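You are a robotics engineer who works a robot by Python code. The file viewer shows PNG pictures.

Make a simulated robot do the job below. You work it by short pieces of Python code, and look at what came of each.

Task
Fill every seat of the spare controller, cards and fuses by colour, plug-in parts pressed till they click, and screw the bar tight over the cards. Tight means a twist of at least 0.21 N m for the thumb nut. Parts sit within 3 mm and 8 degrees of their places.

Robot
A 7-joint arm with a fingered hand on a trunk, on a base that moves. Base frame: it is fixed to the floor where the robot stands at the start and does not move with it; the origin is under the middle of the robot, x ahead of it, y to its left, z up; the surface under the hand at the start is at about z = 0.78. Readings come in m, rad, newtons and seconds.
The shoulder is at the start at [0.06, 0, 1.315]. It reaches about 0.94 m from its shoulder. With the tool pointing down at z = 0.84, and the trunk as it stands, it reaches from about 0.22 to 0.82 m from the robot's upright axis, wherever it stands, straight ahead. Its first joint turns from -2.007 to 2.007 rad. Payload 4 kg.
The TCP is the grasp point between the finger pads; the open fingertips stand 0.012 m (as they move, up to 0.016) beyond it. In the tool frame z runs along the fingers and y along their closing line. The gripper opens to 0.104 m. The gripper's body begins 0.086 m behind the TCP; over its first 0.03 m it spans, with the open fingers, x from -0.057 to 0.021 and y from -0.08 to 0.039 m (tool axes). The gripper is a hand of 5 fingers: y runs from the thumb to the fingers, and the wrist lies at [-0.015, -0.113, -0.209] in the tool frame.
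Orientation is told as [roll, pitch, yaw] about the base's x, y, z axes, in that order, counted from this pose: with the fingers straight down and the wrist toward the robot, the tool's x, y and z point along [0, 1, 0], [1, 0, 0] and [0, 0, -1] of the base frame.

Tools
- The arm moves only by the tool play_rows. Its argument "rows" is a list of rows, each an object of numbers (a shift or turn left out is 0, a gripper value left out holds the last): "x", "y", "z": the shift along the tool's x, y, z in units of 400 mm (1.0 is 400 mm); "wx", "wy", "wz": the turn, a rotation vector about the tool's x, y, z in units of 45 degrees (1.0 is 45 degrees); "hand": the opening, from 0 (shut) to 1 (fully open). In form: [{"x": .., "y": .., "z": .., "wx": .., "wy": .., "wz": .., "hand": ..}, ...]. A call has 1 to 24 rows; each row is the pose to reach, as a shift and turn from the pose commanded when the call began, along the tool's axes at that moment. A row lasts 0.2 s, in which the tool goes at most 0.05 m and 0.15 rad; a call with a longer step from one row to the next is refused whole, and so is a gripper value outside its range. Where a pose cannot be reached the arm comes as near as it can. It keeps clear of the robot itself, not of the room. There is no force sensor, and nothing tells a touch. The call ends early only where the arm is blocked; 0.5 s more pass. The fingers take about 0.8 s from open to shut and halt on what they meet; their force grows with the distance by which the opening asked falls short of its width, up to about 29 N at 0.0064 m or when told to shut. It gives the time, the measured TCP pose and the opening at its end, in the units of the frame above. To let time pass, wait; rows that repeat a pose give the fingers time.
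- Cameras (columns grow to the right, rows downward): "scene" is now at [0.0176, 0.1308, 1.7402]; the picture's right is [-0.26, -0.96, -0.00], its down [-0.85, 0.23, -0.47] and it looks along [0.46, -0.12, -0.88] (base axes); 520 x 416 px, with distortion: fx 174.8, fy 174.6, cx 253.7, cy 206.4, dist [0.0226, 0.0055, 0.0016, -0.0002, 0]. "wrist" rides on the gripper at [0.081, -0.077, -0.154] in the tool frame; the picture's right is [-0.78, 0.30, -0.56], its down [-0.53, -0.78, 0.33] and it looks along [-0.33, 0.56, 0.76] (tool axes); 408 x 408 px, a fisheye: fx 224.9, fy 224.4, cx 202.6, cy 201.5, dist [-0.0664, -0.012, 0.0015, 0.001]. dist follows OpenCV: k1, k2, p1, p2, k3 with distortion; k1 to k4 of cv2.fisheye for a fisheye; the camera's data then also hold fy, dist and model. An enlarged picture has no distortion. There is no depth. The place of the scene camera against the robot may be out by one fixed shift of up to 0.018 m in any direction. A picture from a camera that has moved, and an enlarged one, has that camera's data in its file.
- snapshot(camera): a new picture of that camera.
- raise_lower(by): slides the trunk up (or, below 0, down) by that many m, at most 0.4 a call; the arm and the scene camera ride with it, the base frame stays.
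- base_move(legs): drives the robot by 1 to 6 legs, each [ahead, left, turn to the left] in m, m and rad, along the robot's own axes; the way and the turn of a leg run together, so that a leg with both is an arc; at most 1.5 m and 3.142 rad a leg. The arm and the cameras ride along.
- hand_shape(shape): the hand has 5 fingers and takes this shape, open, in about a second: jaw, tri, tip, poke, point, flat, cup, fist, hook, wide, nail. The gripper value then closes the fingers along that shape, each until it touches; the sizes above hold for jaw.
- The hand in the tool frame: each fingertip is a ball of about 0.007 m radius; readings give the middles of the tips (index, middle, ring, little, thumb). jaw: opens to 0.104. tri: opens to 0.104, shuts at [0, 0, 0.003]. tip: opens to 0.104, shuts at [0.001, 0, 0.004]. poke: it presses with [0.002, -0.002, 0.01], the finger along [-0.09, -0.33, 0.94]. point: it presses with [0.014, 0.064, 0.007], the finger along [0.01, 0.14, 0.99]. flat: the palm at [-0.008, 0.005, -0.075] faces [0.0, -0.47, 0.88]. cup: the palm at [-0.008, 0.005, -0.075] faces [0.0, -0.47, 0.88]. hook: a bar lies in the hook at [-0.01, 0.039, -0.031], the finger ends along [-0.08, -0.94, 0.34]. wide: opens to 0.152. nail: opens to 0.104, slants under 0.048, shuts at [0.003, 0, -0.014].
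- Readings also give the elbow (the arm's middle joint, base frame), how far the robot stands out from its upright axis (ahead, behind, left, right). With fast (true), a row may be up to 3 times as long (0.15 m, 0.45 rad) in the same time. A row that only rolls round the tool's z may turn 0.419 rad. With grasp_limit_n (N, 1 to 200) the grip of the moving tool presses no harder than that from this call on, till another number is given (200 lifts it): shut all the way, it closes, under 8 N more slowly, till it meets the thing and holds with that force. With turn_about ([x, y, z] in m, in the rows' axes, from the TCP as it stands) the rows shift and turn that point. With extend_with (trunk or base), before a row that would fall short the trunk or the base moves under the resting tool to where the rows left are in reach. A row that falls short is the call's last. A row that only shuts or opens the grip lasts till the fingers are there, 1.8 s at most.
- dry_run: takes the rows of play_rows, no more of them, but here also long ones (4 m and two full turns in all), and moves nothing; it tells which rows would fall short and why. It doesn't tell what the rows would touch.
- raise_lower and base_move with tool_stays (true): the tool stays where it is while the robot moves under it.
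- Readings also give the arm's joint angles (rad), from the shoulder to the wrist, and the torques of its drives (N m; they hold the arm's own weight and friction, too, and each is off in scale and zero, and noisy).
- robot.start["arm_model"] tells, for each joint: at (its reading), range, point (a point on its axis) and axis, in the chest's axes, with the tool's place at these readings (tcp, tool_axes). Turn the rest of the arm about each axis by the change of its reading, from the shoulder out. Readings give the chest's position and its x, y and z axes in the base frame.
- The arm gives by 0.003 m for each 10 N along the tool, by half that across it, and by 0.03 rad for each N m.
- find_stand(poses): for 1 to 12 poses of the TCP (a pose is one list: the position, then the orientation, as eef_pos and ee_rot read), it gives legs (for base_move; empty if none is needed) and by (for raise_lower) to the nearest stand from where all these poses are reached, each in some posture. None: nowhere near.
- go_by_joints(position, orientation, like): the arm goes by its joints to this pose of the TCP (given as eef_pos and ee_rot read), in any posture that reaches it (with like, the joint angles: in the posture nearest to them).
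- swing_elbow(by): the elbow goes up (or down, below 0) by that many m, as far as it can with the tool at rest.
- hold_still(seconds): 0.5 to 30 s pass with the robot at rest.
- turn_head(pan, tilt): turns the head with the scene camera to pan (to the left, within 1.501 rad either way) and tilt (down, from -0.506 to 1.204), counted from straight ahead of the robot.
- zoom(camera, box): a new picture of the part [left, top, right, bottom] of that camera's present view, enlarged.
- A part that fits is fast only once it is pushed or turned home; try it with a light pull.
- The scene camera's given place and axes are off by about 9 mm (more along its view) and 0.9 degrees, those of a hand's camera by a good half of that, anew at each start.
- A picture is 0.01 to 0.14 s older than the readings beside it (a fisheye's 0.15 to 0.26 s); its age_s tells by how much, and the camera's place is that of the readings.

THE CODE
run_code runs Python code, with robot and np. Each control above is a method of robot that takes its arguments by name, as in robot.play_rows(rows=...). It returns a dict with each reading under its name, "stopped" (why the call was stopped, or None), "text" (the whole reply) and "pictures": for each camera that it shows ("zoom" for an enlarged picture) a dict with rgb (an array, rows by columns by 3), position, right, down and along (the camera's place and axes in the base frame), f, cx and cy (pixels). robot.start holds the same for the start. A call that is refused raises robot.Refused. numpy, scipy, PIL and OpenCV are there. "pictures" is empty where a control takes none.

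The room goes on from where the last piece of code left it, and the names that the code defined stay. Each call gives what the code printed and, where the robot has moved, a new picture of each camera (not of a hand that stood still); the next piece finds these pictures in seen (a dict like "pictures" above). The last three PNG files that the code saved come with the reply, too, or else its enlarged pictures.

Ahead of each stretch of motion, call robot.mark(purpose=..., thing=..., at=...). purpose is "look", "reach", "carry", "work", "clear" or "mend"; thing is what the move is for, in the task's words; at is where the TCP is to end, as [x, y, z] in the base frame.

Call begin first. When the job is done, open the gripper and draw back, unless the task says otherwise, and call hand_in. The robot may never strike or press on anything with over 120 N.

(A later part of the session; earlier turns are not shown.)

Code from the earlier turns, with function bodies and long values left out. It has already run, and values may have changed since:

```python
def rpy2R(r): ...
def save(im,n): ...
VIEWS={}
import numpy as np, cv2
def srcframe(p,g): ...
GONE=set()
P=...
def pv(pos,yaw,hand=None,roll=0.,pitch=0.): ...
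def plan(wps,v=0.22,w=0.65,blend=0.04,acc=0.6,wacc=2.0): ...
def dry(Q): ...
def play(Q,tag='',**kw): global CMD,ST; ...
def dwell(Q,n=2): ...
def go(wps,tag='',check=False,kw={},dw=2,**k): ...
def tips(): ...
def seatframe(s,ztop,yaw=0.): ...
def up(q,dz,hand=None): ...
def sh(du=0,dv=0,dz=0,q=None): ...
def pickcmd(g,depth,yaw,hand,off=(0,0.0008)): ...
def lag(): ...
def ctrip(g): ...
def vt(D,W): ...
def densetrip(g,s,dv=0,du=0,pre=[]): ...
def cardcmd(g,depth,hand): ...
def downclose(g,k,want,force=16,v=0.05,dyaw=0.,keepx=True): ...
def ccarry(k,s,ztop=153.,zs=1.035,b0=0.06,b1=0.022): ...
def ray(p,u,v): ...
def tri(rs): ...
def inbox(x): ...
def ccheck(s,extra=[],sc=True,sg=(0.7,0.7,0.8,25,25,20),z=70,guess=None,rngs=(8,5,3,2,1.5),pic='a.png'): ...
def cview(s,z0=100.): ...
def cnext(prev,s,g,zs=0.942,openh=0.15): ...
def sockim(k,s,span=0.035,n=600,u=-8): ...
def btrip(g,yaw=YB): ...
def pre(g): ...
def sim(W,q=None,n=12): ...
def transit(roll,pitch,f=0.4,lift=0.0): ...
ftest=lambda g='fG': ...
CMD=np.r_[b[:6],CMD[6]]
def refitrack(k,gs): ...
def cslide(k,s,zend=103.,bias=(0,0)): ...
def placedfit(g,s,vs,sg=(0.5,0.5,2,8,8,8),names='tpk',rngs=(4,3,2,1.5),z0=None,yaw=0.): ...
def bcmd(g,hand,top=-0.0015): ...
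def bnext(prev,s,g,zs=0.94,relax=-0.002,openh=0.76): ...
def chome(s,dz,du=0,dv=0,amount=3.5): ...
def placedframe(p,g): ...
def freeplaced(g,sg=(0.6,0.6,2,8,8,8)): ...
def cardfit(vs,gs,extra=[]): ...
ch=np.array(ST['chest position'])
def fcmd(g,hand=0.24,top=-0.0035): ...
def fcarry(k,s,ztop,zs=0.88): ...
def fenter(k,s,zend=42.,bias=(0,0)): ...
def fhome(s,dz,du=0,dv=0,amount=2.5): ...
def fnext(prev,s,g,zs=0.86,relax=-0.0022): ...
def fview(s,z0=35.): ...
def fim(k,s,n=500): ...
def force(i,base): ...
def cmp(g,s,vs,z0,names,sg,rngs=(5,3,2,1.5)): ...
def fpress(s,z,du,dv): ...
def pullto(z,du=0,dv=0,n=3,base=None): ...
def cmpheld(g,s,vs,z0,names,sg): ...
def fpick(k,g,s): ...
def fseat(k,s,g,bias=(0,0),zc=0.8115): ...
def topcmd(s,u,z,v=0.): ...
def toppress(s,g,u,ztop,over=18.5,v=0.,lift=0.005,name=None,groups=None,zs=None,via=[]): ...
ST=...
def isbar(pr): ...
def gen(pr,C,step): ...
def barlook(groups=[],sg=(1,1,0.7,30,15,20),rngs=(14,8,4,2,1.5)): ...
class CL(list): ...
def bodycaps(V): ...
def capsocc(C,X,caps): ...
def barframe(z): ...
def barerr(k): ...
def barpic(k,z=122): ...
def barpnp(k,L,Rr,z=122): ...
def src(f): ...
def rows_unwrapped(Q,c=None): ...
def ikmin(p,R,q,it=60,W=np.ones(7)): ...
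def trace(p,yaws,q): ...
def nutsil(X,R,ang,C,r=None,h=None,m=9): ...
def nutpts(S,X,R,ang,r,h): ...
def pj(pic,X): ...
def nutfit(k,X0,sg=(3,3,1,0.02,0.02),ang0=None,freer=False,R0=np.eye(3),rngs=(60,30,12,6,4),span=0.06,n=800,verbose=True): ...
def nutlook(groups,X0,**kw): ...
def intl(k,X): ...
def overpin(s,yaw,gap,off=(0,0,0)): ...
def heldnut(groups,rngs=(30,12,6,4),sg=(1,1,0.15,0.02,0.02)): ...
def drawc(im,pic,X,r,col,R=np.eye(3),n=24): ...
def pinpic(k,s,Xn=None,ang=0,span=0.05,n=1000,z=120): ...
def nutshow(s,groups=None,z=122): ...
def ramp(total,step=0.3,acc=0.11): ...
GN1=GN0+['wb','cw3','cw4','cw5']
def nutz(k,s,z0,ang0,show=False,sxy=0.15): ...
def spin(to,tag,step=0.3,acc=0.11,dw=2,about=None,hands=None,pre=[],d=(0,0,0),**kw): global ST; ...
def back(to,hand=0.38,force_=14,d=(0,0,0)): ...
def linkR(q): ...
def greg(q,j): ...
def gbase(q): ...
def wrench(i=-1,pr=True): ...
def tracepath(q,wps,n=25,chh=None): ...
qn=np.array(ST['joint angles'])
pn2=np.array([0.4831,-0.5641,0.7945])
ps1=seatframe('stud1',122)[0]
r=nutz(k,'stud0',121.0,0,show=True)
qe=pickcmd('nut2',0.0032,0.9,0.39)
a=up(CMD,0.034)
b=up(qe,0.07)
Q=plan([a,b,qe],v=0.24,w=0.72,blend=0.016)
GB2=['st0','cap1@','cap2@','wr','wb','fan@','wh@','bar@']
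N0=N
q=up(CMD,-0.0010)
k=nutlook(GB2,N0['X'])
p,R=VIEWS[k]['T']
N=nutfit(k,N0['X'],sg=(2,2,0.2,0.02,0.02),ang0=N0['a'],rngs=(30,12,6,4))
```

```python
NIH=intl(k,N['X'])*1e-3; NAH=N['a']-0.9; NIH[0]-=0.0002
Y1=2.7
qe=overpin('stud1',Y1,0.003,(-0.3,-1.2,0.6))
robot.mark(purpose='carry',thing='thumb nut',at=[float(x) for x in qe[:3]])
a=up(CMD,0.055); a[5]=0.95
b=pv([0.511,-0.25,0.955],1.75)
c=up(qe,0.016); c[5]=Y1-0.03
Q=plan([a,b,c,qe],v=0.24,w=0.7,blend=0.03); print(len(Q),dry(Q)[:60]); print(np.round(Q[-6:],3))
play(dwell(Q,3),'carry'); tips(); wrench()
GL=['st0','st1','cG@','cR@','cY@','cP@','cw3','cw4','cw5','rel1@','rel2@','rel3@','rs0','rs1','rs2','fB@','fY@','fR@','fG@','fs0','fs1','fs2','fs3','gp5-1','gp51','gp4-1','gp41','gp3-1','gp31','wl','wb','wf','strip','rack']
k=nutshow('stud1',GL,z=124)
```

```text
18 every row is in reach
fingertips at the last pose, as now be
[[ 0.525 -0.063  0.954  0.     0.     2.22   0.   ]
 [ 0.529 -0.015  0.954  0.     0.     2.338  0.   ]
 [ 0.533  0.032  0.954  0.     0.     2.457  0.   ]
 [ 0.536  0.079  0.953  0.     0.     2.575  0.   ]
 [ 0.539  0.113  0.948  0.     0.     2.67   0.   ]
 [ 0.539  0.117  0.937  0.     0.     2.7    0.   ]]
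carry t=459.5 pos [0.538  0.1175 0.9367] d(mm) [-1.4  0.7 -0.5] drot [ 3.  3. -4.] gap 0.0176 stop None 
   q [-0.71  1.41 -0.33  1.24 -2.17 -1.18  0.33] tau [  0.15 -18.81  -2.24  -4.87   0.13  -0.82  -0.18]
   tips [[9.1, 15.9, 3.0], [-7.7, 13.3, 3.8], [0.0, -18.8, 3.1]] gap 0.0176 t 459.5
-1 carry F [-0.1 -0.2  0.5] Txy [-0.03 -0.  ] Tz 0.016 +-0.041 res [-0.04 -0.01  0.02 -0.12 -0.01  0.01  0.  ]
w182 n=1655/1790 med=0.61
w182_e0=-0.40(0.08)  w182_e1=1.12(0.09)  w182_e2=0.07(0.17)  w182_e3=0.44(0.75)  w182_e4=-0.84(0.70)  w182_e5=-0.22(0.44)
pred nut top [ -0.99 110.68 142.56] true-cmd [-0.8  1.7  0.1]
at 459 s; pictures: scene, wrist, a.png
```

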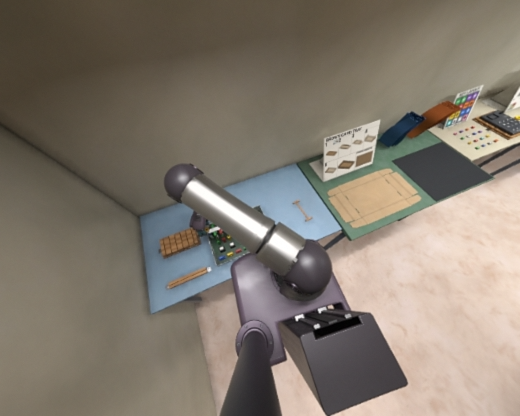

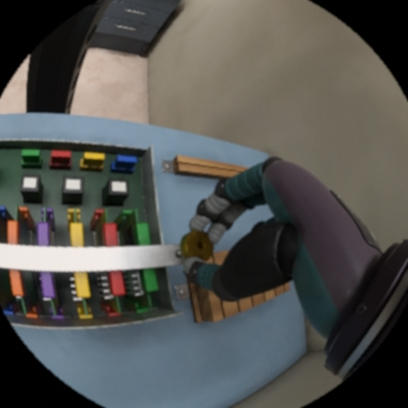

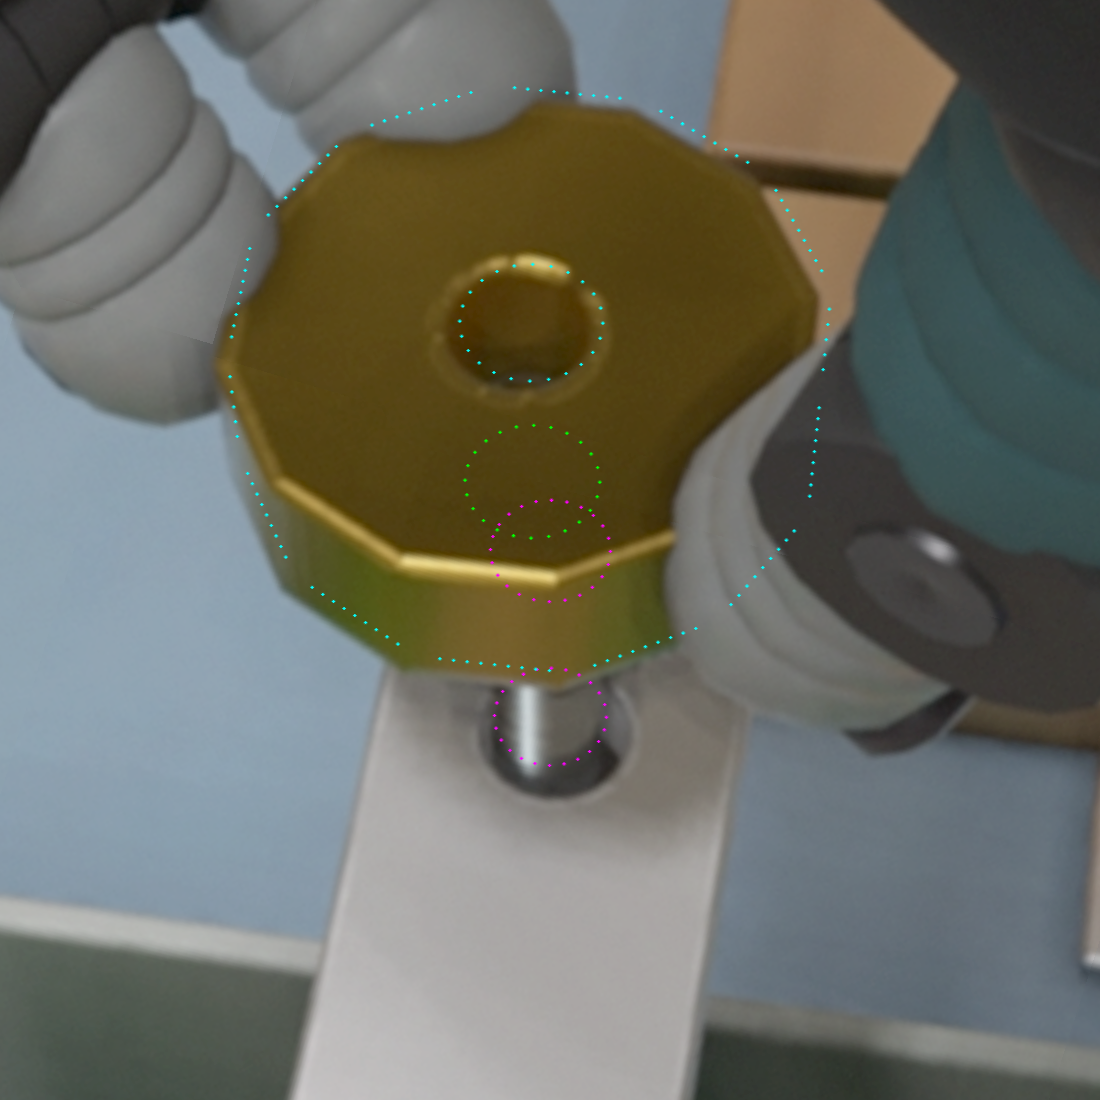

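```python
p,R=VIEWS[k]['T']; Xn=p+R@NIH
NIH=intl(k,Xn+seatframe('stud1',0)[1]@np.array([-0.43,-0.83,0])*1e-3)*1e-3; print(NIH)
go([sh(0.85,0.4,-1.5),sh(0.85,0.4,-6.3)],'on pin',v=0.012,blend=0.0005,dw=2); w=wrench(); tips()
k=nutshow('stud1',GL,z=122)
if w[2]>-2.0:
    go([sh(0,0,-12.3)],'down',v=0.025,dw=3); w=wrench(); tips()
    k=nutshow('stud1',GL,z=118)
```

```text
[ 0.0016 -0.0016 -0.0015]
on pin t=460.6 pos [0.5406 0.1181 0.9299] d(mm) [ 0.4  0.8 -1. ] drot [ 3.  3. -4.] gap 0.0176 stop None 
   q [-0.71  1.43 -0.33  1.22 -2.16 -1.18  0.34] tau [  0.34 -18.58  -2.34  -4.84   0.13  -0.68  -0.23]
-1 on pin F [ 0.3 -0.3 -0.3] Txy [0.01 0.01] Tz 0.027 +-0.041 res [ 0.03  0.04  0.   -0.03  0.   -0.01 -0.  ]
   tips [[9.1, 15.9, 3.0], [-8.9, 12.9, 4.3], [0.0, -18.8, 3.1]] gap 0.0176 t 460.6
w183 n=1615/1763 med=0.60
w183_e0=-0.72(0.08)  w183_e1=0.50(0.08)  w183_e2=0.89(0.16)  w183_e3=-0.59(0.74)  w183_e4=-0.69(0.70)  w183_e5=0.22(0.44)
pred nut top [  0.14 109.67 136.65] true-cmd [0.  1.2 0.5]
down t=461.9 pos [0.5411 0.1199 0.9192] d(mm) [0.9 2.6 0.6] drot [ 3.  3. -4.] gap 0.0177 stop None 
   q [-0.71  1.46 -0.32  1.19 -2.16 -1.18  0.34] tau [  0.25 -18.32  -2.6   -4.85   0.09  -0.36  -0.24]
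-1 down F [ 0.8 -0.1 -1.6] Txy [-0.05 -0.02] Tz 0.033 +-0.041 res [-0.15 -0.06 -0.15  0.03 -0.    0.01  0.  ]
   tips [[8.7, 15.7, 4.1], [-8.9, 12.9, 4.3], [0.0, -18.8, 3.1]] gap 0.0177 t 461.9
w184 n=1576/1726 med=0.60
w184_e0=-1.32(0.07)  w184_e1=-0.47(0.07)  w184_e2=-0.00(0.15)  w184_e3=0.38(0.70)  w184_e4=-0.39(0.66)  w184_e5=0.15(0.41)
pred nut top [  0.13 110.39 124.47] true-cmd [-0.1  1.9  0.6]
at 462 s; pictures: scene, wrist, a.png
```

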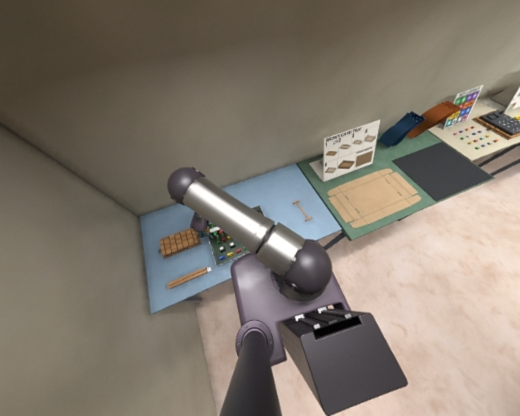

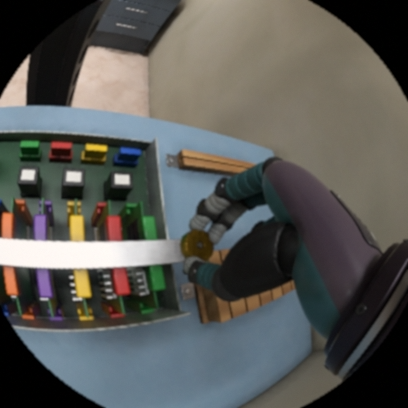

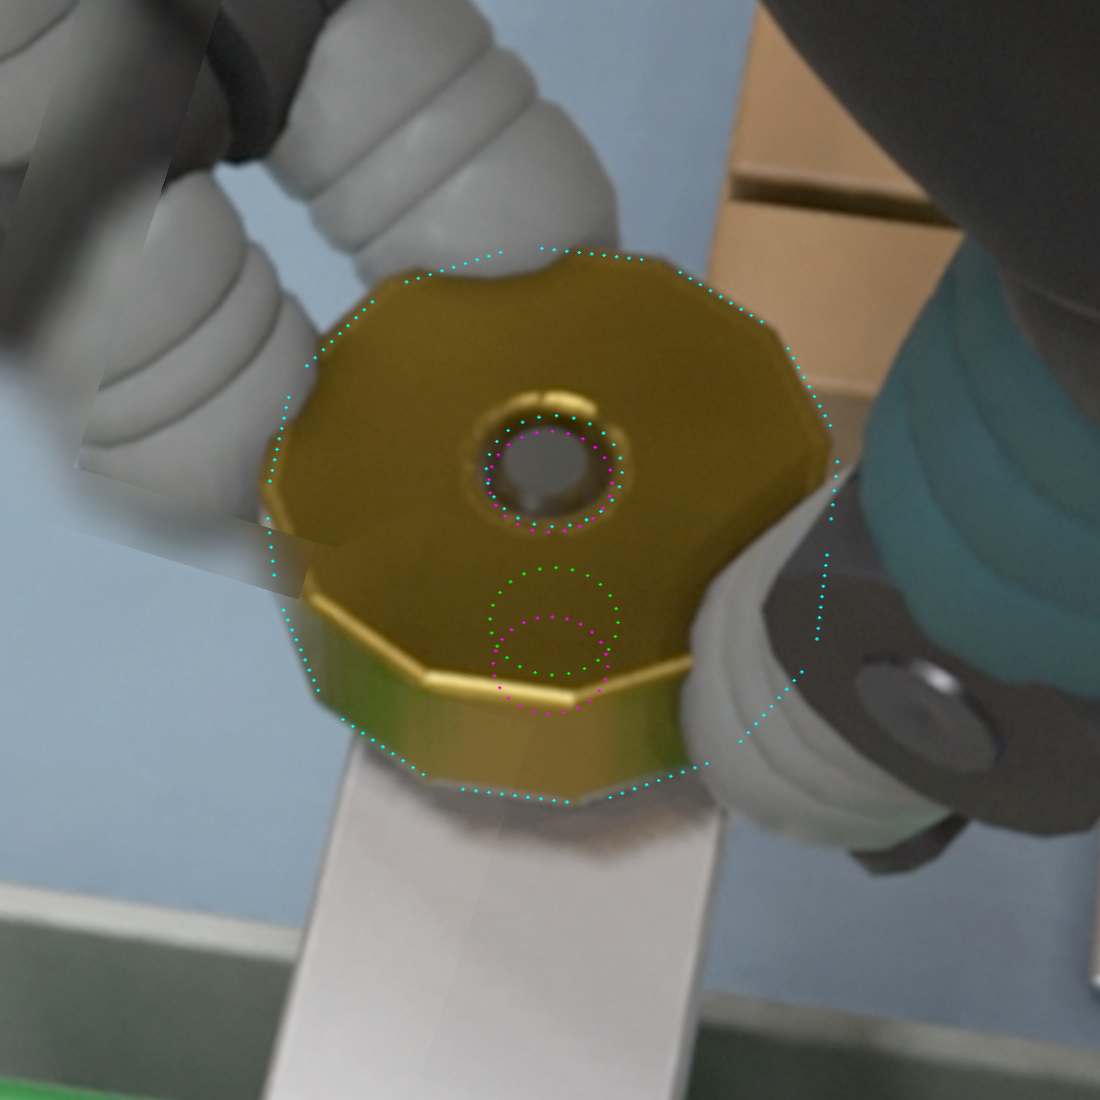

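```python
r=nutz(k,'stud1',125,0)
robot.mark(purpose='work',thing='thumb nut',at=[float(x) for x in CMD[:3]])
spin(0.3,'screw',dw=1,d=(0,0,-1.2)); tips(); wrench()
q=np.array(ST['joint angles'])
B=tracepath(q,[(ps1,0.3),(ps1,-2.9)]); d=np.abs(np.diff(B[:,1:],axis=0)).max(1)/np.abs(np.diff(B[:,0]))
print('max rate %.1f at yaw %.2f'%(d.max(),B[d.argmax(),0]),'min|q6| %.2f'%np.abs(B[:,6]).min()); print(np.round(B[::8],2))
if d.max()<2.6:
    spin(-2.5,'screw',dw=3); tips(); wrench()
GL1=GL+['cO@','cB@','gp2-1','gp21','gp11','gp1-1']
k=nutlook(GL1,seatframe('stud1',123)[0]); r=nutz(k,'stud1',124.5,0,show=True); save(r[2],'a.png')
```

```text
w184 nut top z 125.07 dxy [-0.23  0.19] ang 24.6 vs hand 19.9 sc 0.96 in tool [ 1.9 -1.4 -2.1]
screw t=464.4 pos [0.5429 0.1147 0.9177] d(mm) [-0.1  0.6  0.3] drot [ 6.  3. -3.] gap 0.0182 stop None 
   q [-0.9   1.3  -0.14  1.84  0.39 -0.58  0.21] tau [  0.72 -14.07  -3.76  -0.78   0.23  -0.39  -0.32]
   tips [[9.4, 14.7, 3.0], [-9.4, 12.3, 3.0], [0.0, -18.8, 3.1]] gap 0.0182 t 464.4
-1 screw F [ 1.3 -2.  -3.5] Txy [-0.03 -0.02] Tz -0.013 +-0.046 res [-0.52  0.19 -0.71 -0.07  0.    0.03  0.01]
max rate 3.2 at yaw -0.21 min|q6| 0.29
[[ 0.25 -0.94  1.3  -0.15  1.84  0.48 -0.56  0.21]
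 [-0.16 -1.18  1.34 -0.31  1.75  1.2  -0.33  0.08]
 [-0.56 -1.07  1.32 -0.16  1.62  1.97 -0.54 -0.43]
 [-0.97 -0.95  1.35 -0.02  1.45  2.27 -0.81 -0.46]
 [-1.38 -0.87  1.4   0.05  1.28  2.5  -1.02 -0.38]
 [-1.78 -0.79  1.45  0.1   1.13  2.7  -1.19 -0.24]
 [-2.19 -0.7   1.49  0.13  1.02  2.89 -1.29 -0.05]
 [-2.6  -0.61  1.51  0.15  0.98  3.06 -1.31  0.17]]
w185 n=1496/1867 med=1.85
w185_e0=0.88(0.14)  w185_e1=-0.04(0.14)  w185_e2=0.25(0.20)  w185_e3=0.88(0.90)  w185_e4=0.24(1.12)  w185_e5=9.16(0.66)
w185 nut top z 125.87 dxy [ 0.38 -0.07] ang 8.3 vs hand 21.1 sc 0.85 in tool [ 2.9 -2.1 -3.7]
at 464 s; pictures: scene, wrist, a.png
```

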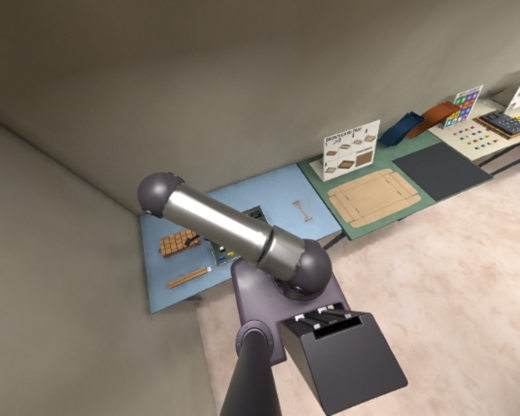

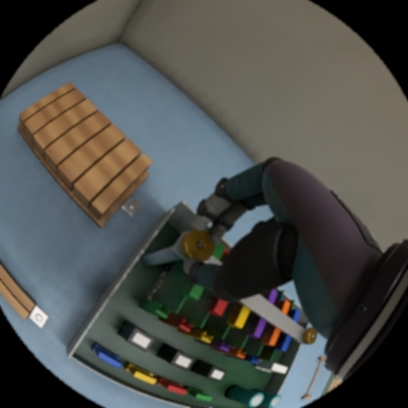

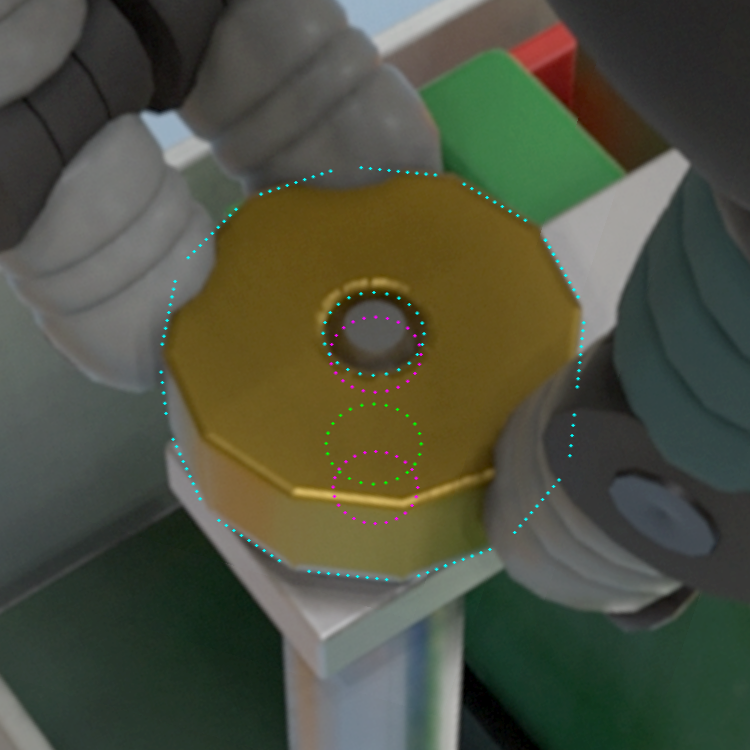

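```python
B1=tracepath(q,[(ps1,0.3),(ps1,-2.3)]); B2=tracepath(q,[(ps1,0.3),(ps1,3.8)]); BB=np.r_[B1[::-1],B2]
YR=(BB[1:,0]+BB[:-1,0])/2; RR=np.abs(np.diff(BB[:,1:],axis=0)).max(1)/np.abs(np.diff(BB[:,0]))
print(np.round(BB[::12],2),np.round(BB[-1],2))
ramp0=ramp
def ramp(total,step=0.3,acc=0.11,jm=0.55):
    y0=CMD[5]; T=abs(total); s=np.linspace(0,T,600); ds=s[1]
    v=np.minimum(step,jm/np.interp(y0+np.sign(total)*s,YR,RR))
    v[0]=v[-1]=acc*0.5
    for i in range(1,len(s)): v[i]=min(v[i],np.sqrt(v[i-1]**2+2*acc*ds))
    for i in range(len(s)-2,-1,-1): v[i]=min(v[i],np.sqrt(v[i+1]**2+2*acc*ds))
    t=np.r_[0,np.cumsum(ds/((v[1:]+v[:-1])/2))]; n=int(np.ceil(t[-1]))
    return np.sign(total)*np.interp(np.arange(1,n+1)/n*t[-1],t,s)
print(np.round(np.diff(np.r_[0,ramp(-2.5)]),2))
spin(-2.2,'screw',dw=3); tips(); wrench()
k=nutlook(GL1,seatframe('stud1',123)[0]); r=nutz(k,'stud1',124.5,0,show=True); save(r[2],'a.png')
print(np.round(np.diff(np.r_[0,ramp(5.8,0.41,0.14)]),2),len(ramp(5.8,0.41,0.14)))
```

```text
[[-2.3  -0.68  1.5   0.13  1.    2.94 -1.3   0.01]
 [-1.69 -0.8   1.44  0.09  1.16  2.66 -1.16 -0.28]
 [-1.08 -0.93  1.36  0.01  1.41  2.34 -0.87 -0.45]
 [-0.46 -1.12  1.32 -0.21  1.65  1.87 -0.46 -0.38]
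 [ 0.15 -0.99  1.3  -0.18  1.82  0.62 -0.52  0.21]
 [ 0.8  -0.69  1.29 -0.09  1.84 -0.25 -0.65  0.15]
 [ 1.4  -0.49  1.3  -0.03  1.71 -1.1  -0.6   0.22]
 [ 2.   -0.55  1.35 -0.15  1.48 -1.8  -0.82  0.45]
 [ 2.6  -0.65  1.43 -0.25  1.23 -2.18 -1.1   0.38]
 [ 3.2  -0.76  1.5  -0.31  1.04 -2.47 -1.3   0.16]
 [ 3.8  -0.89  1.53 -0.35  0.98 -2.72 -1.35 -0.15]] [ 3.8  -0.89  1.53 -0.35  0.98 -2.72 -1.35 -0.15]
[-0.11 -0.21 -0.21 -0.21 -0.29 -0.29 -0.29 -0.29 -0.29 -0.21 -0.11]
screw t=467.6 pos [0.5375 0.1162 0.9187] d(mm) [-1.2  1.5  1.3] drot [ 4.  4. -2.] gap 0.0182 stop None 
   q [-0.51  1.54  0.49  1.03  2.5  -1.37  0.14] tau [  1.11 -17.76   2.58  -4.79  -0.34  -0.52  -0.18]
   tips [[9.4, 14.7, 3.0], [-7.4, 12.0, 2.8], [0.0, -18.8, 3.1]] gap 0.0182 t 467.6
-1 screw F [ 1.4 -1.4 -3.5] Txy [0.02 0.02] Tz 0.001 +-0.037 res [ 0.08 -0.    0.06  0.02  0.    0.   -0.  ]
w186 n=1860/1930 med=0.61
w186_e0=-0.68(0.08)  w186_e1=0.25(0.09)  w186_e2=-0.68(0.13)  w186_e3=0.65(0.59)  w186_e4=-1.26(0.64)  w186_e5=0.35(0.38)
w186 nut top z 124.83 dxy [0.06 0.04] ang 15.1 vs hand 21.2 sc 1.07 in tool [ 2.8 -2.3 -3.3]
[0.13 0.26 0.38 0.4  0.39 0.3  0.19 0.27 0.38 0.4  0.38 0.36 0.4  0.4  0.4  0.38 0.26 0.13] 18
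at 468 s; pictures: scene, wrist, a.png
```

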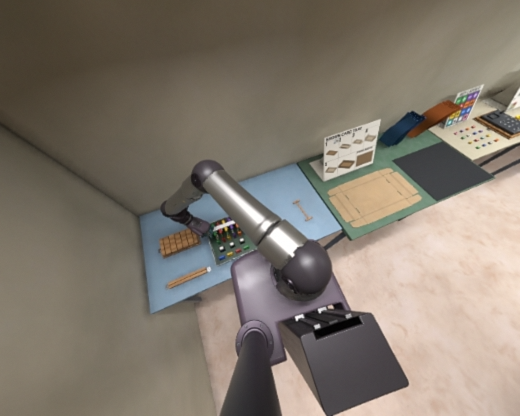

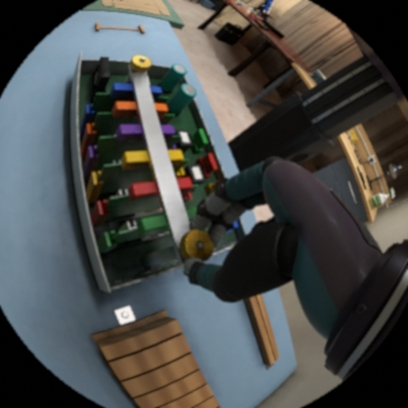

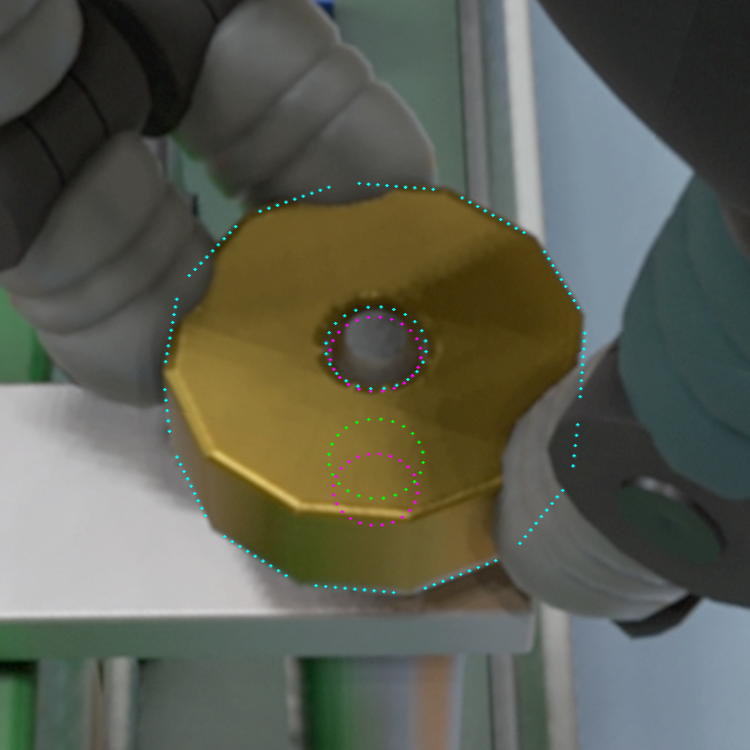

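```python
def prof(y1):
    global YR,RR
    q=np.array(ST['joint angles']); B=np.r_[[np.r_[CMD[5],q]],tracepath(q,[(ps1,CMD[5]),(ps1,y1)])][1:]
    if y1<CMD[5]: B=B[::-1]
    YR=(B[1:,0]+B[:-1,0])/2; RR=np.abs(np.diff(B[:,1:],axis=0)).max(1)/np.abs(np.diff(B[:,0]))
    print('max rate %.1f at %.2f'%(RR.max(),YR[RR.argmax()]),'min|q6| %.2f'%np.abs(B[:,6]).min()); return B
B=prof(3.4); print(np.round(B[::7],2))
```

```text
max rate 4.9 at 1.51 min|q6| 0.11
[[-2.15 -0.52  1.55  0.49  1.02  2.47 -1.37  0.11]
 [-1.8  -0.58  1.51  0.45  1.12  2.32 -1.32 -0.06]
 [-1.44 -0.63  1.46  0.41  1.25  2.14 -1.22 -0.19]
 [-1.09 -0.67  1.41  0.36  1.4   1.95 -1.09 -0.28]
 [-0.74 -0.71  1.36  0.29  1.55  1.71 -0.94 -0.33]
 [-0.38 -0.74  1.32  0.2   1.68  1.39 -0.79 -0.3 ]
 [-0.03 -0.74  1.3   0.14  1.78  0.96 -0.71 -0.21]
 [ 0.32 -0.64  1.29  0.12  1.84  0.49 -0.69 -0.18]
 [ 0.68 -0.51  1.29  0.14  1.85  0.05 -0.64 -0.22]
 [ 1.03 -0.36  1.3   0.19  1.81 -0.41 -0.52 -0.26]
 [ 1.38 -0.13  1.36  0.37  1.72 -0.99 -0.28 -0.22]
 [ 1.74  0.34  1.75  0.99  1.59 -1.28  0.44 -0.77]
 [ 2.09  0.32  1.86  1.13  1.45 -1.14  0.78 -1.25]
 [ 2.44  0.22  1.88  1.2   1.3  -1.07  1.05 -1.6 ]
 [ 2.79  0.09  1.88  1.23  1.16 -1.06  1.27 -1.89]
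 [ 3.15 -0.03  1.87  1.22  1.05 -1.08  1.45 -2.16]]
at 468 s; pictures: none, as the robot has not moved
```

```python
LIM=np.array([[-1.8,1.8],[-0.1,2.5],[-2.3,2.3],[0.25,2.45],[-2.5,2.5],[-1.75,1.75],[-2.65,2.65]])
def iklim(p,R,q):
    q1=ikmin(p,R,q); bad=(q1<LIM[:,0])|(q1>LIM[:,1])
    if bad.any():
        q2=np.where(bad,np.clip(q1,LIM[:,0],LIM[:,1]),q); q1=ikmin(p,R,q2,W=np.where(bad,0.,1.))
    return q1
def tr(q,y0,y1):
    out=[np.r_[y0,q]]
    for y in np.linspace(y0,y1,int(abs(y1-y0)/0.04)+1)[1:]:
        q=iklim(ps1-ch,rpy2R([0,0,y]),q); out.append(np.r_[y,q])
    return np.array(out)
def rate(B): 
    r=np.abs(np.diff(B[:,1:],axis=0)).max(1)/np.abs(np.diff(B[:,0])); return '%.1f@%.2f'%(r[1:].max(),B[2+r[1:].argmax(),0])
for hi,lo in ((1.15,-3.3),(1.1,-3.1),(2.6,-3.1),(3.2,-2.5)):
    q=np.array(ST['joint angles']); y=-2.2; print(hi,lo)
    for c in range(3):
        B=tr(q,y,hi); C=tr(B[-1,1:],hi,lo); q=C[-1,1:]; y=lo
        print('  back',rate(B),np.round(B[-1,1:],2),'fwd',rate(C),np.round(q,2))
```

```text
1.15 -3.3
  back 1.5@1.15 [-0.29  1.31  0.23  1.78 -0.58 -0.46 -0.26] fwd 1.4@1.07 [-0.09  1.67  0.87  1.1   2.5  -1.2   0.95]
  back 1.2@1.15 [-0.12  1.37  0.41  1.78 -0.38 -0.38 -0.64] fwd 1.1@1.07 [-0.09  1.67  0.87  1.1   2.5  -1.2   0.95]
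  back 1.2@1.15 [-0.12  1.37  0.41  1.78 -0.38 -0.38 -0.64] fwd 1.1@1.07 [-0.09  1.67  0.87  1.1   2.5  -1.2   0.95]
1.1 -3.1
  back 1.4@1.10 [-0.32  1.31  0.21  1.79 -0.51 -0.49 -0.26] fwd 1.4@1.02 [-0.17  1.66  0.83  1.04  2.5  -1.29  0.8 ]
  back 1.2@1.10 [-0.16  1.35  0.37  1.79 -0.34 -0.42 -0.58] fwd 1.2@1.02 [-0.17  1.66  0.83  1.04  2.5  -1.29  0.8 ]
  back 1.2@1.10 [-0.16  1.35  0.37  1.79 -0.34 -0.42 -0.58] fwd 1.2@1.02 [-0.17  1.66  0.83  1.04  2.5  -1.29  0.8 ]
2.6 -3.1
  back 4.6@1.52 [ 0.16  1.88  1.22  1.23 -1.06  1.15 -1.73] fwd 64.7@-2.26 [ 0.39  2.14  2.3   0.25 -2.51  1.85  2.65]
  back 77.9@-1.82 [-1.08  1.77 -1.05  1.23 -1.35 -1.64  0.28] fwd 6.0@-3.06 [-1.35  1.78 -1.21  1.32  1.54  1.78  2.65]
  back 5.3@-3.02 [-1.09  1.96 -1.34  1.03  2.11  1.75 -2.65] fwd 8.1@0.75 [-0.17  1.66  0.83  1.04  2.5  -1.29  0.8 ]
3.2 -2.5
  back 4.6@1.52 [-0.05  1.86  1.22  1.04 -1.09  1.47 -2.2 ] fwd 64.7@-2.30 [-0.85  1.55  2.3  -0.83 -2.39  1.75  2.65]
  back 77.9@-1.82 [-1.11  1.84 -1.18  1.04 -1.55 -1.75 -0.04] fwd 5.0@-2.46 [-1.25  1.9  -1.3   1.05  1.44  1.75  2.65]
  back 27.2@3.20 [-0.59  2.02 -3.17  0.04  3.49  1.75 -2.65] fwd 12.4@3.12 [-0.4   1.6   0.62  0.98  2.5  -1.4   0.35]
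at 468 s; pictures: none, as the robot has not moved
```

```python
ramp=ramp0
spin(-3.3,'screw',dw=0)
NIHo=NIH.copy(); NIH=np.array([0,-0.0015,-0.0015])
d=rpy2R(CMD[3:6])@(NIHo-NIH)*1000; d[2]=0.6
back(1.2,d=d); wrench()
spin(-3.3,'screw',step=0.33,acc=0.12,dw=3,d=(0,0,-0.8)); tips(); wrench()
k=nutlook(GL1,seatframe('stud1',123)[0]); r=nutz(k,'stud1',123.7,0,show=True); save(r[2],'a.png'); print(CMD)
```

```text
screw t=469.3 pos [0.5385 0.1179 0.9178] d(mm) [-1.1  0.9  0.4] drot [-0.  4.  1.] gap 0.0176 stop None 
   q [-0.1   1.68  0.88  1.09  2.49 -1.21  0.96] tau [  0.91 -17.27   6.67  -1.34   0.43  -1.04  -0.06]
back t=475.1 pos [0.542  0.1171 0.9185] d(mm) [0.5 0.6 0.5] drot [ 2. -2. -2.] gap 0.0206 stop None 
   q [-0.09  1.38  0.44  1.77 -0.41 -0.34 -0.68] tau [  0.43 -15.62   5.56  -1.36  -0.27  -0.68  -0.21]
   tips [[9.1, 15.0, 3.8], [-9.5, 15.3, 4.7], [0.2, -20.0, 2.4]] gap 0.0206 t 475.1
-1 back F [ 0.1 -0.3  0.3] Txy [0.03 0.  ] Tz 0.017 +-0.050 res [ 0.16  0.25  0.12  0.02 -0.02 -0.01  0.  ]
screw t=479.0 pos [0.54   0.1174 0.9174] d(mm) [0.5 2.1 0.2] drot [ 4.  5. -1.] gap 0.0181 stop None 
   q [-0.08  1.69  0.9   1.1   2.46 -1.2   0.96] tau [  1.25 -17.45   5.76   0.06   0.34  -1.57   0.01]
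   tips [[8.2, 14.0, 4.1], [-9.1, 13.3, 3.8], [-1.2, -21.1, 3.0]] gap 0.0181 t 479.0
-1 screw F [-2.1 -4.7  1.4] Txy [-0.   -0.07] Tz 0.009 +-0.041 res [ 0.09 -0.31  0.05  1.15 -0.02  0.06  0.  ]
w187 n=1602/1783 med=0.66
w187_e0=-1.95(0.07)  w187_e1=0.42(0.07)  w187_e2=0.14(0.13)  w187_e3=-0.92(0.68)  w187_e4=-0.29(0.60)  w187_e5=0.70(0.41)
w187 nut top z 123.49 dxy [-0.45  0.17] ang 23.5 vs hand 2.5 sc 1.03 in tool [ 0.5 -2.1 -2.1]
[ 0.5395  0.1153  0.9172  0.      0.     -3.3     0.    ]
at 479 s; pictures: scene, wrist, a.png
```

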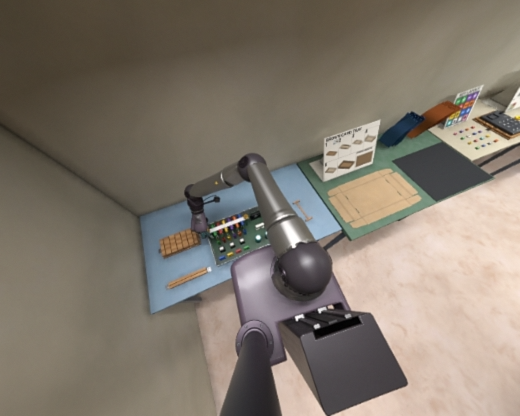

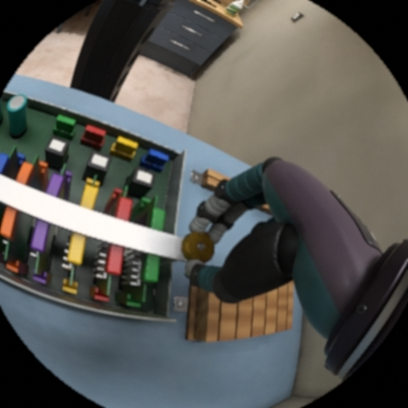

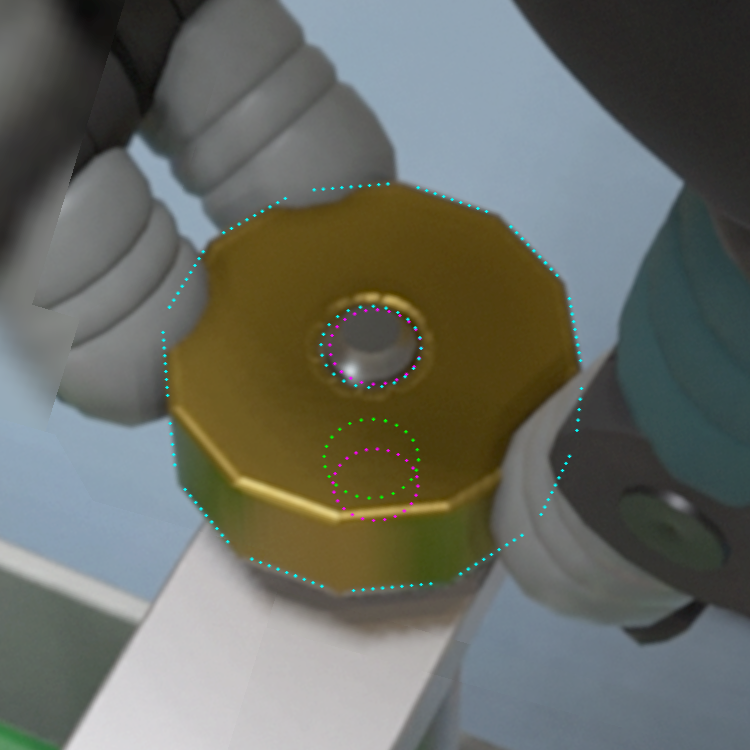

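```python
for dz0,dz1 in ((0.0,-0.7),(0.2,-0.6)):
    back(1.2,d=(0,0,dz0))
    spin(-3.3,'screw',step=0.33,acc=0.12,dw=3,d=(0,0,dz1)); tips(); w=wrench()
    if w[5]<-0.1: break
k=nutlook(GL1,seatframe('stud1',122)[0]); r=nutz(k,'stud1',122.1,0,show=True); save(r[2],'a.png'); print(CMD)
```

```text
back t=484.8 pos [0.5419 0.1173 0.9189] d(mm) [0.4 0.8 1.7] drot [-2.  4.  1.] gap 0.0194 stop None 
   q [-0.09  1.38  0.44  1.76 -0.42 -0.33 -0.68] tau [  0.03 -15.89   4.95  -0.55  -0.17  -0.49  -0.2 ]
   tips [[8.2, 15.9, 4.4], [-8.6, 15.2, 4.3], [1.4, -17.9, 2.7]] gap 0.0194 t 484.8
screw t=488.8 pos [0.5405 0.1182 0.9167] d(mm) [1.  2.9 0.2] drot [-3.  1.  7.] gap 0.0176 stop None 
   q [-0.1   1.68  0.89  1.09  2.48 -1.21  0.96] tau [  1.31 -17.2    5.06  -0.05   0.24  -1.8    0.02]
   tips [[8.8, 15.3, 4.1], [-8.1, 14.1, 4.4], [-0.6, -19.6, 2.7]] gap 0.0176 t 488.8
-1 screw F [-2.6 -5.6  1. ] Txy [-0.01 -0.06] Tz 0.045 +-0.041 res [ 0.01 -0.41 -0.11  0.94 -0.01  0.05  0.  ]
back t=494.6 pos [0.5425 0.1162 0.9162] d(mm) [ 1.  -0.3 -0.5] drot [-1.  4.  3.] gap 0.0189 stop None 
   q [-0.1   1.38  0.43  1.76 -0.44 -0.33 -0.65] tau [ -0.34 -16.44   6.31  -1.29  -0.22  -0.68  -0.17]
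   tips [[8.2, 15.6, 3.4], [-8.1, 14.1, 4.4], [0.0, -17.6, 2.8]] gap 0.0189 t 494.6
screw t=498.6 pos [0.5421 0.1193 0.9173] d(mm) [2.6 4.  1.2] drot [ 1. -0.  1.] gap 0.0169 stop None 
   q [-0.09  1.69  0.9   1.09  2.47 -1.21  0.96] tau [  1.32 -17.74   5.41  -0.39   0.24  -1.62   0.  ]
   tips [[8.2, 15.6, 3.4], [-8.1, 14.1, 4.4], [-0.7, -17.6, 3.1]] gap 0.0169 t 498.6
-1 screw F [-1.8 -5.   1.4] Txy [-0.02 -0.06] Tz 0.038 +-0.041 res [-0.   -0.42 -0.11  0.92 -0.01  0.05  0.  ]
w188 n=1604/1785 med=0.64
w188_e0=-2.00(0.07)  w188_e1=-0.48(0.07)  w188_e2=-0.65(0.13)  w188_e3=-0.54(0.68)  w188_e4=0.67(0.60)  w188_e5=-0.07(0.40)
w188 nut top z 122.18 dxy [-0.37  0.22] ang 27.5 vs hand 6.5 sc 1.02 in tool [ 1.6 -0.9 -2. ]
[ 0.5395  0.1153  0.9161  0.      0.     -3.3     0.    ]
at 499 s; pictures: scene, wrist, a.png
```

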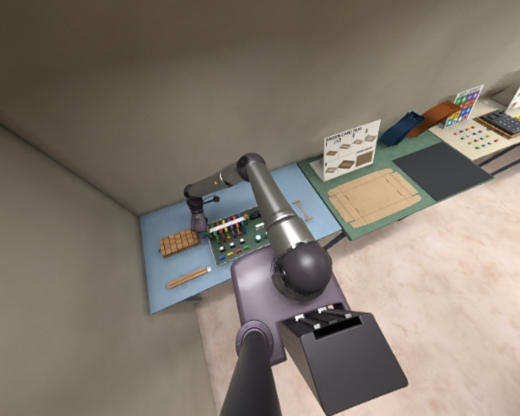

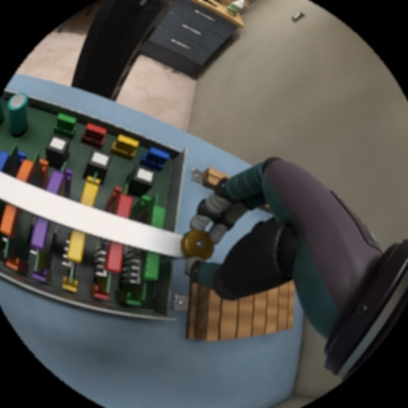

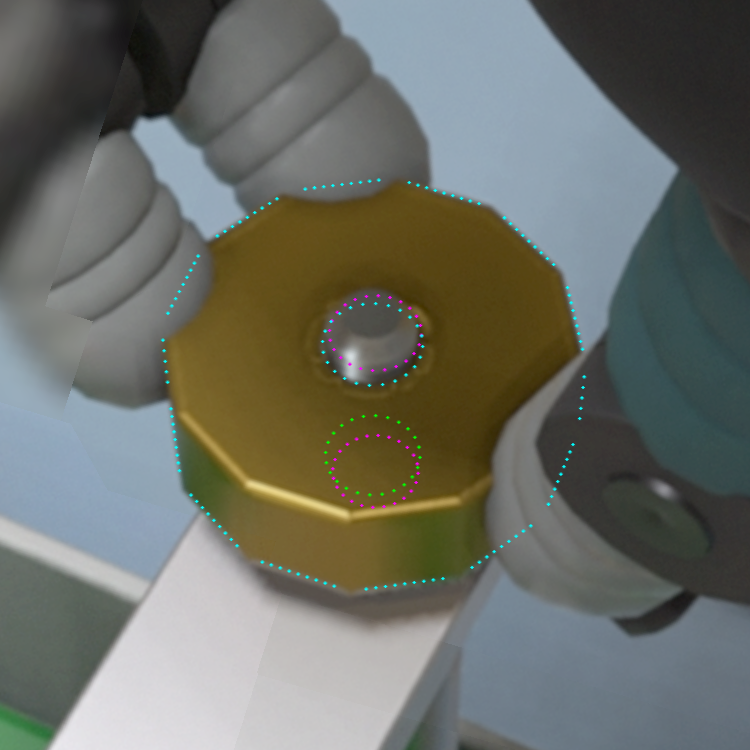

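```python
back(1.2,d=(0,0.8,0.1))
spin(-3.3,'screw',step=0.33,acc=0.12,dw=2,d=(0,0,-0.3)); tips(); w=wrench()
k=nutlook(GL1,seatframe('stud1',122)[0]); r=nutz(k,'stud1',121.5,0)
if w[5]>-0.1:
    back(1.2,force_=20); wrench()
    k=nutlook(GL1,seatframe('stud1',122)[0]); r=nutz(k,'stud1',121.5,0)
    y=1.2
    for st in (1.5,0.7,0.6,0.6,0.5):
        y-=st
        spin(y,'screw',step=0.25,acc=0.12,dw=2); w=wrench(); tips()
        if w[5]<-0.09: break
k=nutlook(GL1,seatframe('stud1',122)[0]); r=nutz(k,'stud1',121.2,0,show=True); save(r[2],'a.png')
```

```text
back t=504.2 pos [0.5421 0.1172 0.9159] d(mm) [ 0.6 -0.1 -0.3] drot [1. 4. 2.] gap 0.0211 stop None 
   q [-0.09  1.38  0.44  1.76 -0.43 -0.33 -0.67] tau [  0.33 -15.97   5.59  -0.84  -0.26  -0.6   -0.18]
   tips [[8.7, 15.3, 4.8], [-9.0, 15.1, 3.5], [1.1, -21.4, 3.3]] gap 0.0211 t 504.2
screw t=508.0 pos [0.5402 0.1183 0.9158] d(mm) [ 0.7  2.2 -0.1] drot [-6.  6.  4.] gap 0.0177 stop None 
   q [-0.1   1.69  0.89  1.08  2.48 -1.21  0.96] tau [  1.21 -17.64   6.1   -1.13   0.27  -1.11  -0.04]
   tips [[8.6, 13.6, 4.3], [-8.6, 12.5, 3.8], [-0.9, -20.0, 4.0]] gap 0.0177 t 508.0
-1 screw F [-0.7 -3.3  0.6] Txy [-0.   -0.04] Tz -0.029 +-0.041 res [ 0.08 -0.08  0.16  0.72 -0.02  0.03  0.  ]
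w189 n=1614/1787 med=0.67
w189_e0=-1.61(0.07)  w189_e1=-0.32(0.07)  w189_e2=0.45(0.13)  w189_e3=-0.56(0.65)  w189_e4=-0.90(0.60)  w189_e5=6.57(0.40)
w189 nut top z 121.52 dxy [-0.15  0.05] ang 11.4 vs hand 20.5 sc 0.97 in tool [ 1.2 -2.2 -1.7]
back t=513.4 pos [0.5414 0.1165 0.9157] d(mm) [-0.1 -0.8 -0.2] drot [-5. -2. -1.] gap 0.0207 stop None 
   q [-0.12  1.37  0.42  1.77 -0.44 -0.34 -0.63] tau [ -0.1  -16.42   6.33  -2.43  -0.26  -1.1   -0.2 ]
   tips [[8.6, 15.0, 2.7], [-8.6, 14.8, 3.3], [1.6, -18.3, 1.9]] gap 0.0207 t 513.4
-1 back F [1.2 2.  0.1] Txy [-0.01  0.01] Tz 0.008 +-0.050 res [ 0.08  0.08  0.2  -0.09  0.02  0.02 -0.01]
w190 n=1549/1652 med=0.58
w190_e0=1.17(0.10)  w190_e1=1.68(0.07)  w190_e2=0.00(0.11)  w190_e3=0.03(0.62)  w190_e4=-1.31(0.87)  w190_e5=-0.20(0.38)
w190 nut top z 120.81 dxy [ 0.22 -0.01] ang 5.1 vs hand 26.4 sc 1.03 in tool [ 0.8 -1.9 -1. ]
screw t=516.0 pos [0.5418 0.1152 0.9171] d(mm) [-0.6 -0.3  1.2] drot [2. 3. 2.] gap 0.0175 stop None 
   q [-0.51  1.39  0.45  1.7   1.15 -0.99 -0.39] tau [  0.41 -17.43   3.14  -3.73  -0.6   -1.03  -0.12]
-1 screw F [ 2.6  0.9 -0.5] Txy [-0.06  0.01] Tz -0.051 +-0.046 res [-0.22 -0.13 -0.18 -0.55  0.03  0.   -0.01]
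   tips [[8.8, 13.4, 3.8], [-8.7, 14.0, 2.8], [0.3, -18.2, 3.1]] gap 0.0175 t 516.0
screw t=517.3 pos [0.5416 0.1152 0.917 ] d(mm) [-0.2  0.6  1.1] drot [4. 5. 4.] gap 0.0174 stop None 
   q [-0.51  1.48  0.59  1.44  1.65 -1.23 -0.26] tau [  1.28 -17.3    3.38  -3.14  -0.19  -1.4   -0.08]
-1 screw F [ 1.1 -2.2  0.4] Txy [-0.03  0.  ] Tz -0.142 +-0.045 res [-0.07  0.13 -0.01 -0.35  0.01 -0.02 -0.  ]
   tips [[8.8, 13.4, 3.8], [-8.7, 14.0, 2.8], [-1.8, -19.5, 2.3]] gap 0.0174 t 517.3
w191 n=654/719 med=0.80
w191_e0=0.04(0.09)  w191_e1=-0.82(0.11)  w191_e2=-1.42(0.14)  w191_e3=-1.02(0.88)  w191_e4=0.78(0.80)  w191_e5=13.80(0.51)
w191 nut top z 120.80 dxy [ 0.35 -0.09] ang 9.0 vs hand 6.3 sc 0.83 in tool [ 0.2 -1.7 -1.7]
at 517 s; pictures: scene, wrist, a.png
```

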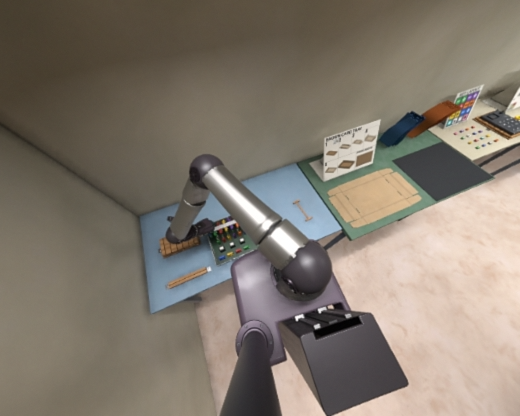

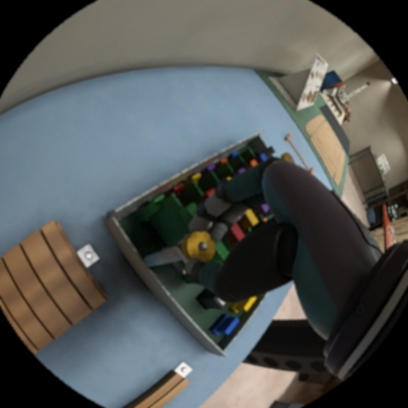

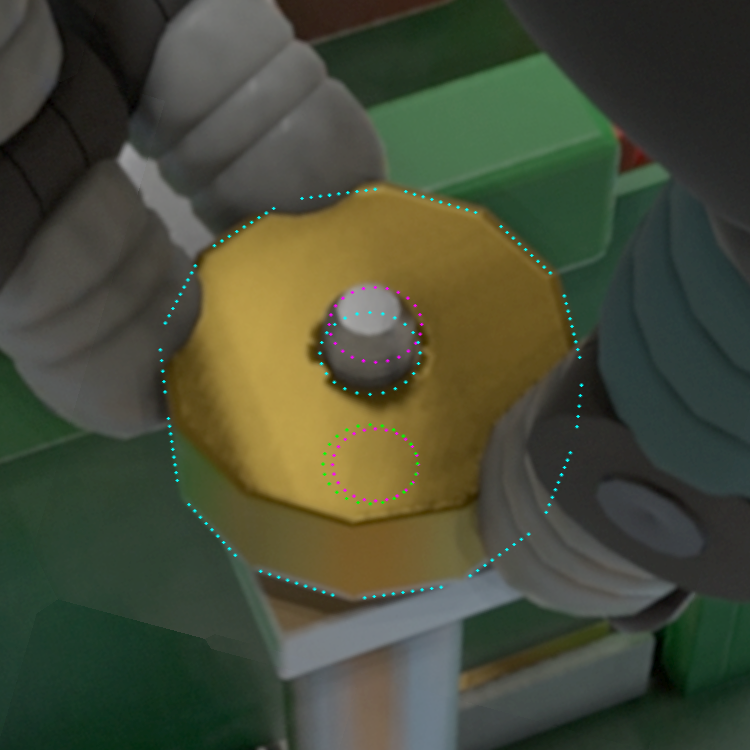

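```python
for st in (0.35,0.2,0.15):
    spin(CMD[5]-st,'screw',step=0.12,acc=0.1,dw=3); w=wrench(); tips()
    k=nutlook(GL1,seatframe('stud1',122)[0]); r=nutz(k,'stud1',121.0,0,show=True)
    if w[5]<-0.335: break
save(r[2],'a.png')
```

```text
screw t=518.8 pos [0.5421 0.1152 0.9169] d(mm) [0.8 0.8 1. ] drot [1. 3. 5.] gap 0.0171 stop None 
   q [-0.49  1.54  0.64  1.29  1.84 -1.34 -0.15] tau [  0.94 -18.3    3.92  -3.9   -0.49  -1.12  -0.02]
-1 screw F [ 1.7 -1.   0.1] Txy [-0.04 -0.05] Tz -0.106 +-0.043 res [-0.17  0.15 -0.09 -0.22 -0.01 -0.03  0.  ]
   tips [[9.0, 14.5, 3.2], [-9.0, 15.3, 3.6], [-3.8, -18.5, 2.3]] gap 0.0171 t 518.8
w192 n=1107/1214 med=0.56
w192_e0=-0.46(0.08)  w192_e1=-0.42(0.10)  w192_e2=-1.03(0.13)  w192_e3=1.01(0.74)  w192_e4=-2.12(0.77)  w192_e5=-0.99(0.45)
w192 nut top z 120.74 dxy [-0.18  0.12] ang 21.4 vs hand 8.8 sc 0.82 in tool [-0.6 -1.7 -1.5]
screw t=519.9 pos [0.5422 0.115  0.9169] d(mm) [1.2 0.6 1. ] drot [-1.  3.  8.] gap 0.0171 stop None 
   q [-0.47  1.56  0.67  1.21  1.93 -1.4  -0.08] tau [  1.33 -18.36   3.4   -3.74  -0.3   -1.38   0.04]
-1 screw F [ 1.3 -2.4  0.2] Txy [-0.04 -0.04] Tz -0.178 +-0.042 res [-0.2  -0.05 -0.28 -0.22  0.01 -0.01  0.  ]
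   tips [[9.0, 14.5, 3.2], [-9.0, 15.3, 3.6], [-2.0, -18.6, 2.9]] gap 0.0171 t 519.9
w193 n=1391/1484 med=0.63
w193_e0=-0.70(0.08)  w193_e1=-0.13(0.10)  w193_e2=-1.15(0.13)  w193_e3=0.21(0.61)  w193_e4=-2.59(0.72)  w193_e5=1.15(0.43)
w193 nut top z 121.45 dxy [0.01 0.29] ang 15.9 vs hand 14.7 sc 0.84 in tool [-0.7 -2.  -2.1]
screw t=521.0 pos [0.5412 0.1152 0.9156] d(mm) [ 0.4  0.8 -0.3] drot [ 0.  3. 11.] gap 0.0172 stop None 
   q [-0.46  1.58  0.69  1.15  2.   -1.43 -0.02] tau [  1.1  -17.75   4.69  -3.22   0.23  -1.48   0.08]
-1 screw F [-0.7 -2.3  1.1] Txy [-0.02 -0.01] Tz -0.315 +-0.041 res [ 0.05  0.36  0.33 -0.19 -0.02 -0.04  0.  ]
   tips [[8.2, 14.3, 2.6], [-10.1, 14.4, 2.7], [1.0, -18.7, 3.4]] gap 0.0172 t 521.0
w194 n=1530/1624 med=0.61
w194_e0=-0.31(0.08)  w194_e1=-0.36(0.10)  w194_e2=-0.24(0.13)  w194_e3=1.18(0.61)  w194_e4=-1.70(0.70)  w194_e5=4.57(0.41)
w194 nut top z 121.62 dxy [-0.08 -0.04] ang 6.8 vs hand 14.2 sc 0.69 in tool [-1.2 -1.5 -2.2]
at 521 s; pictures: scene, wrist, a.png
```

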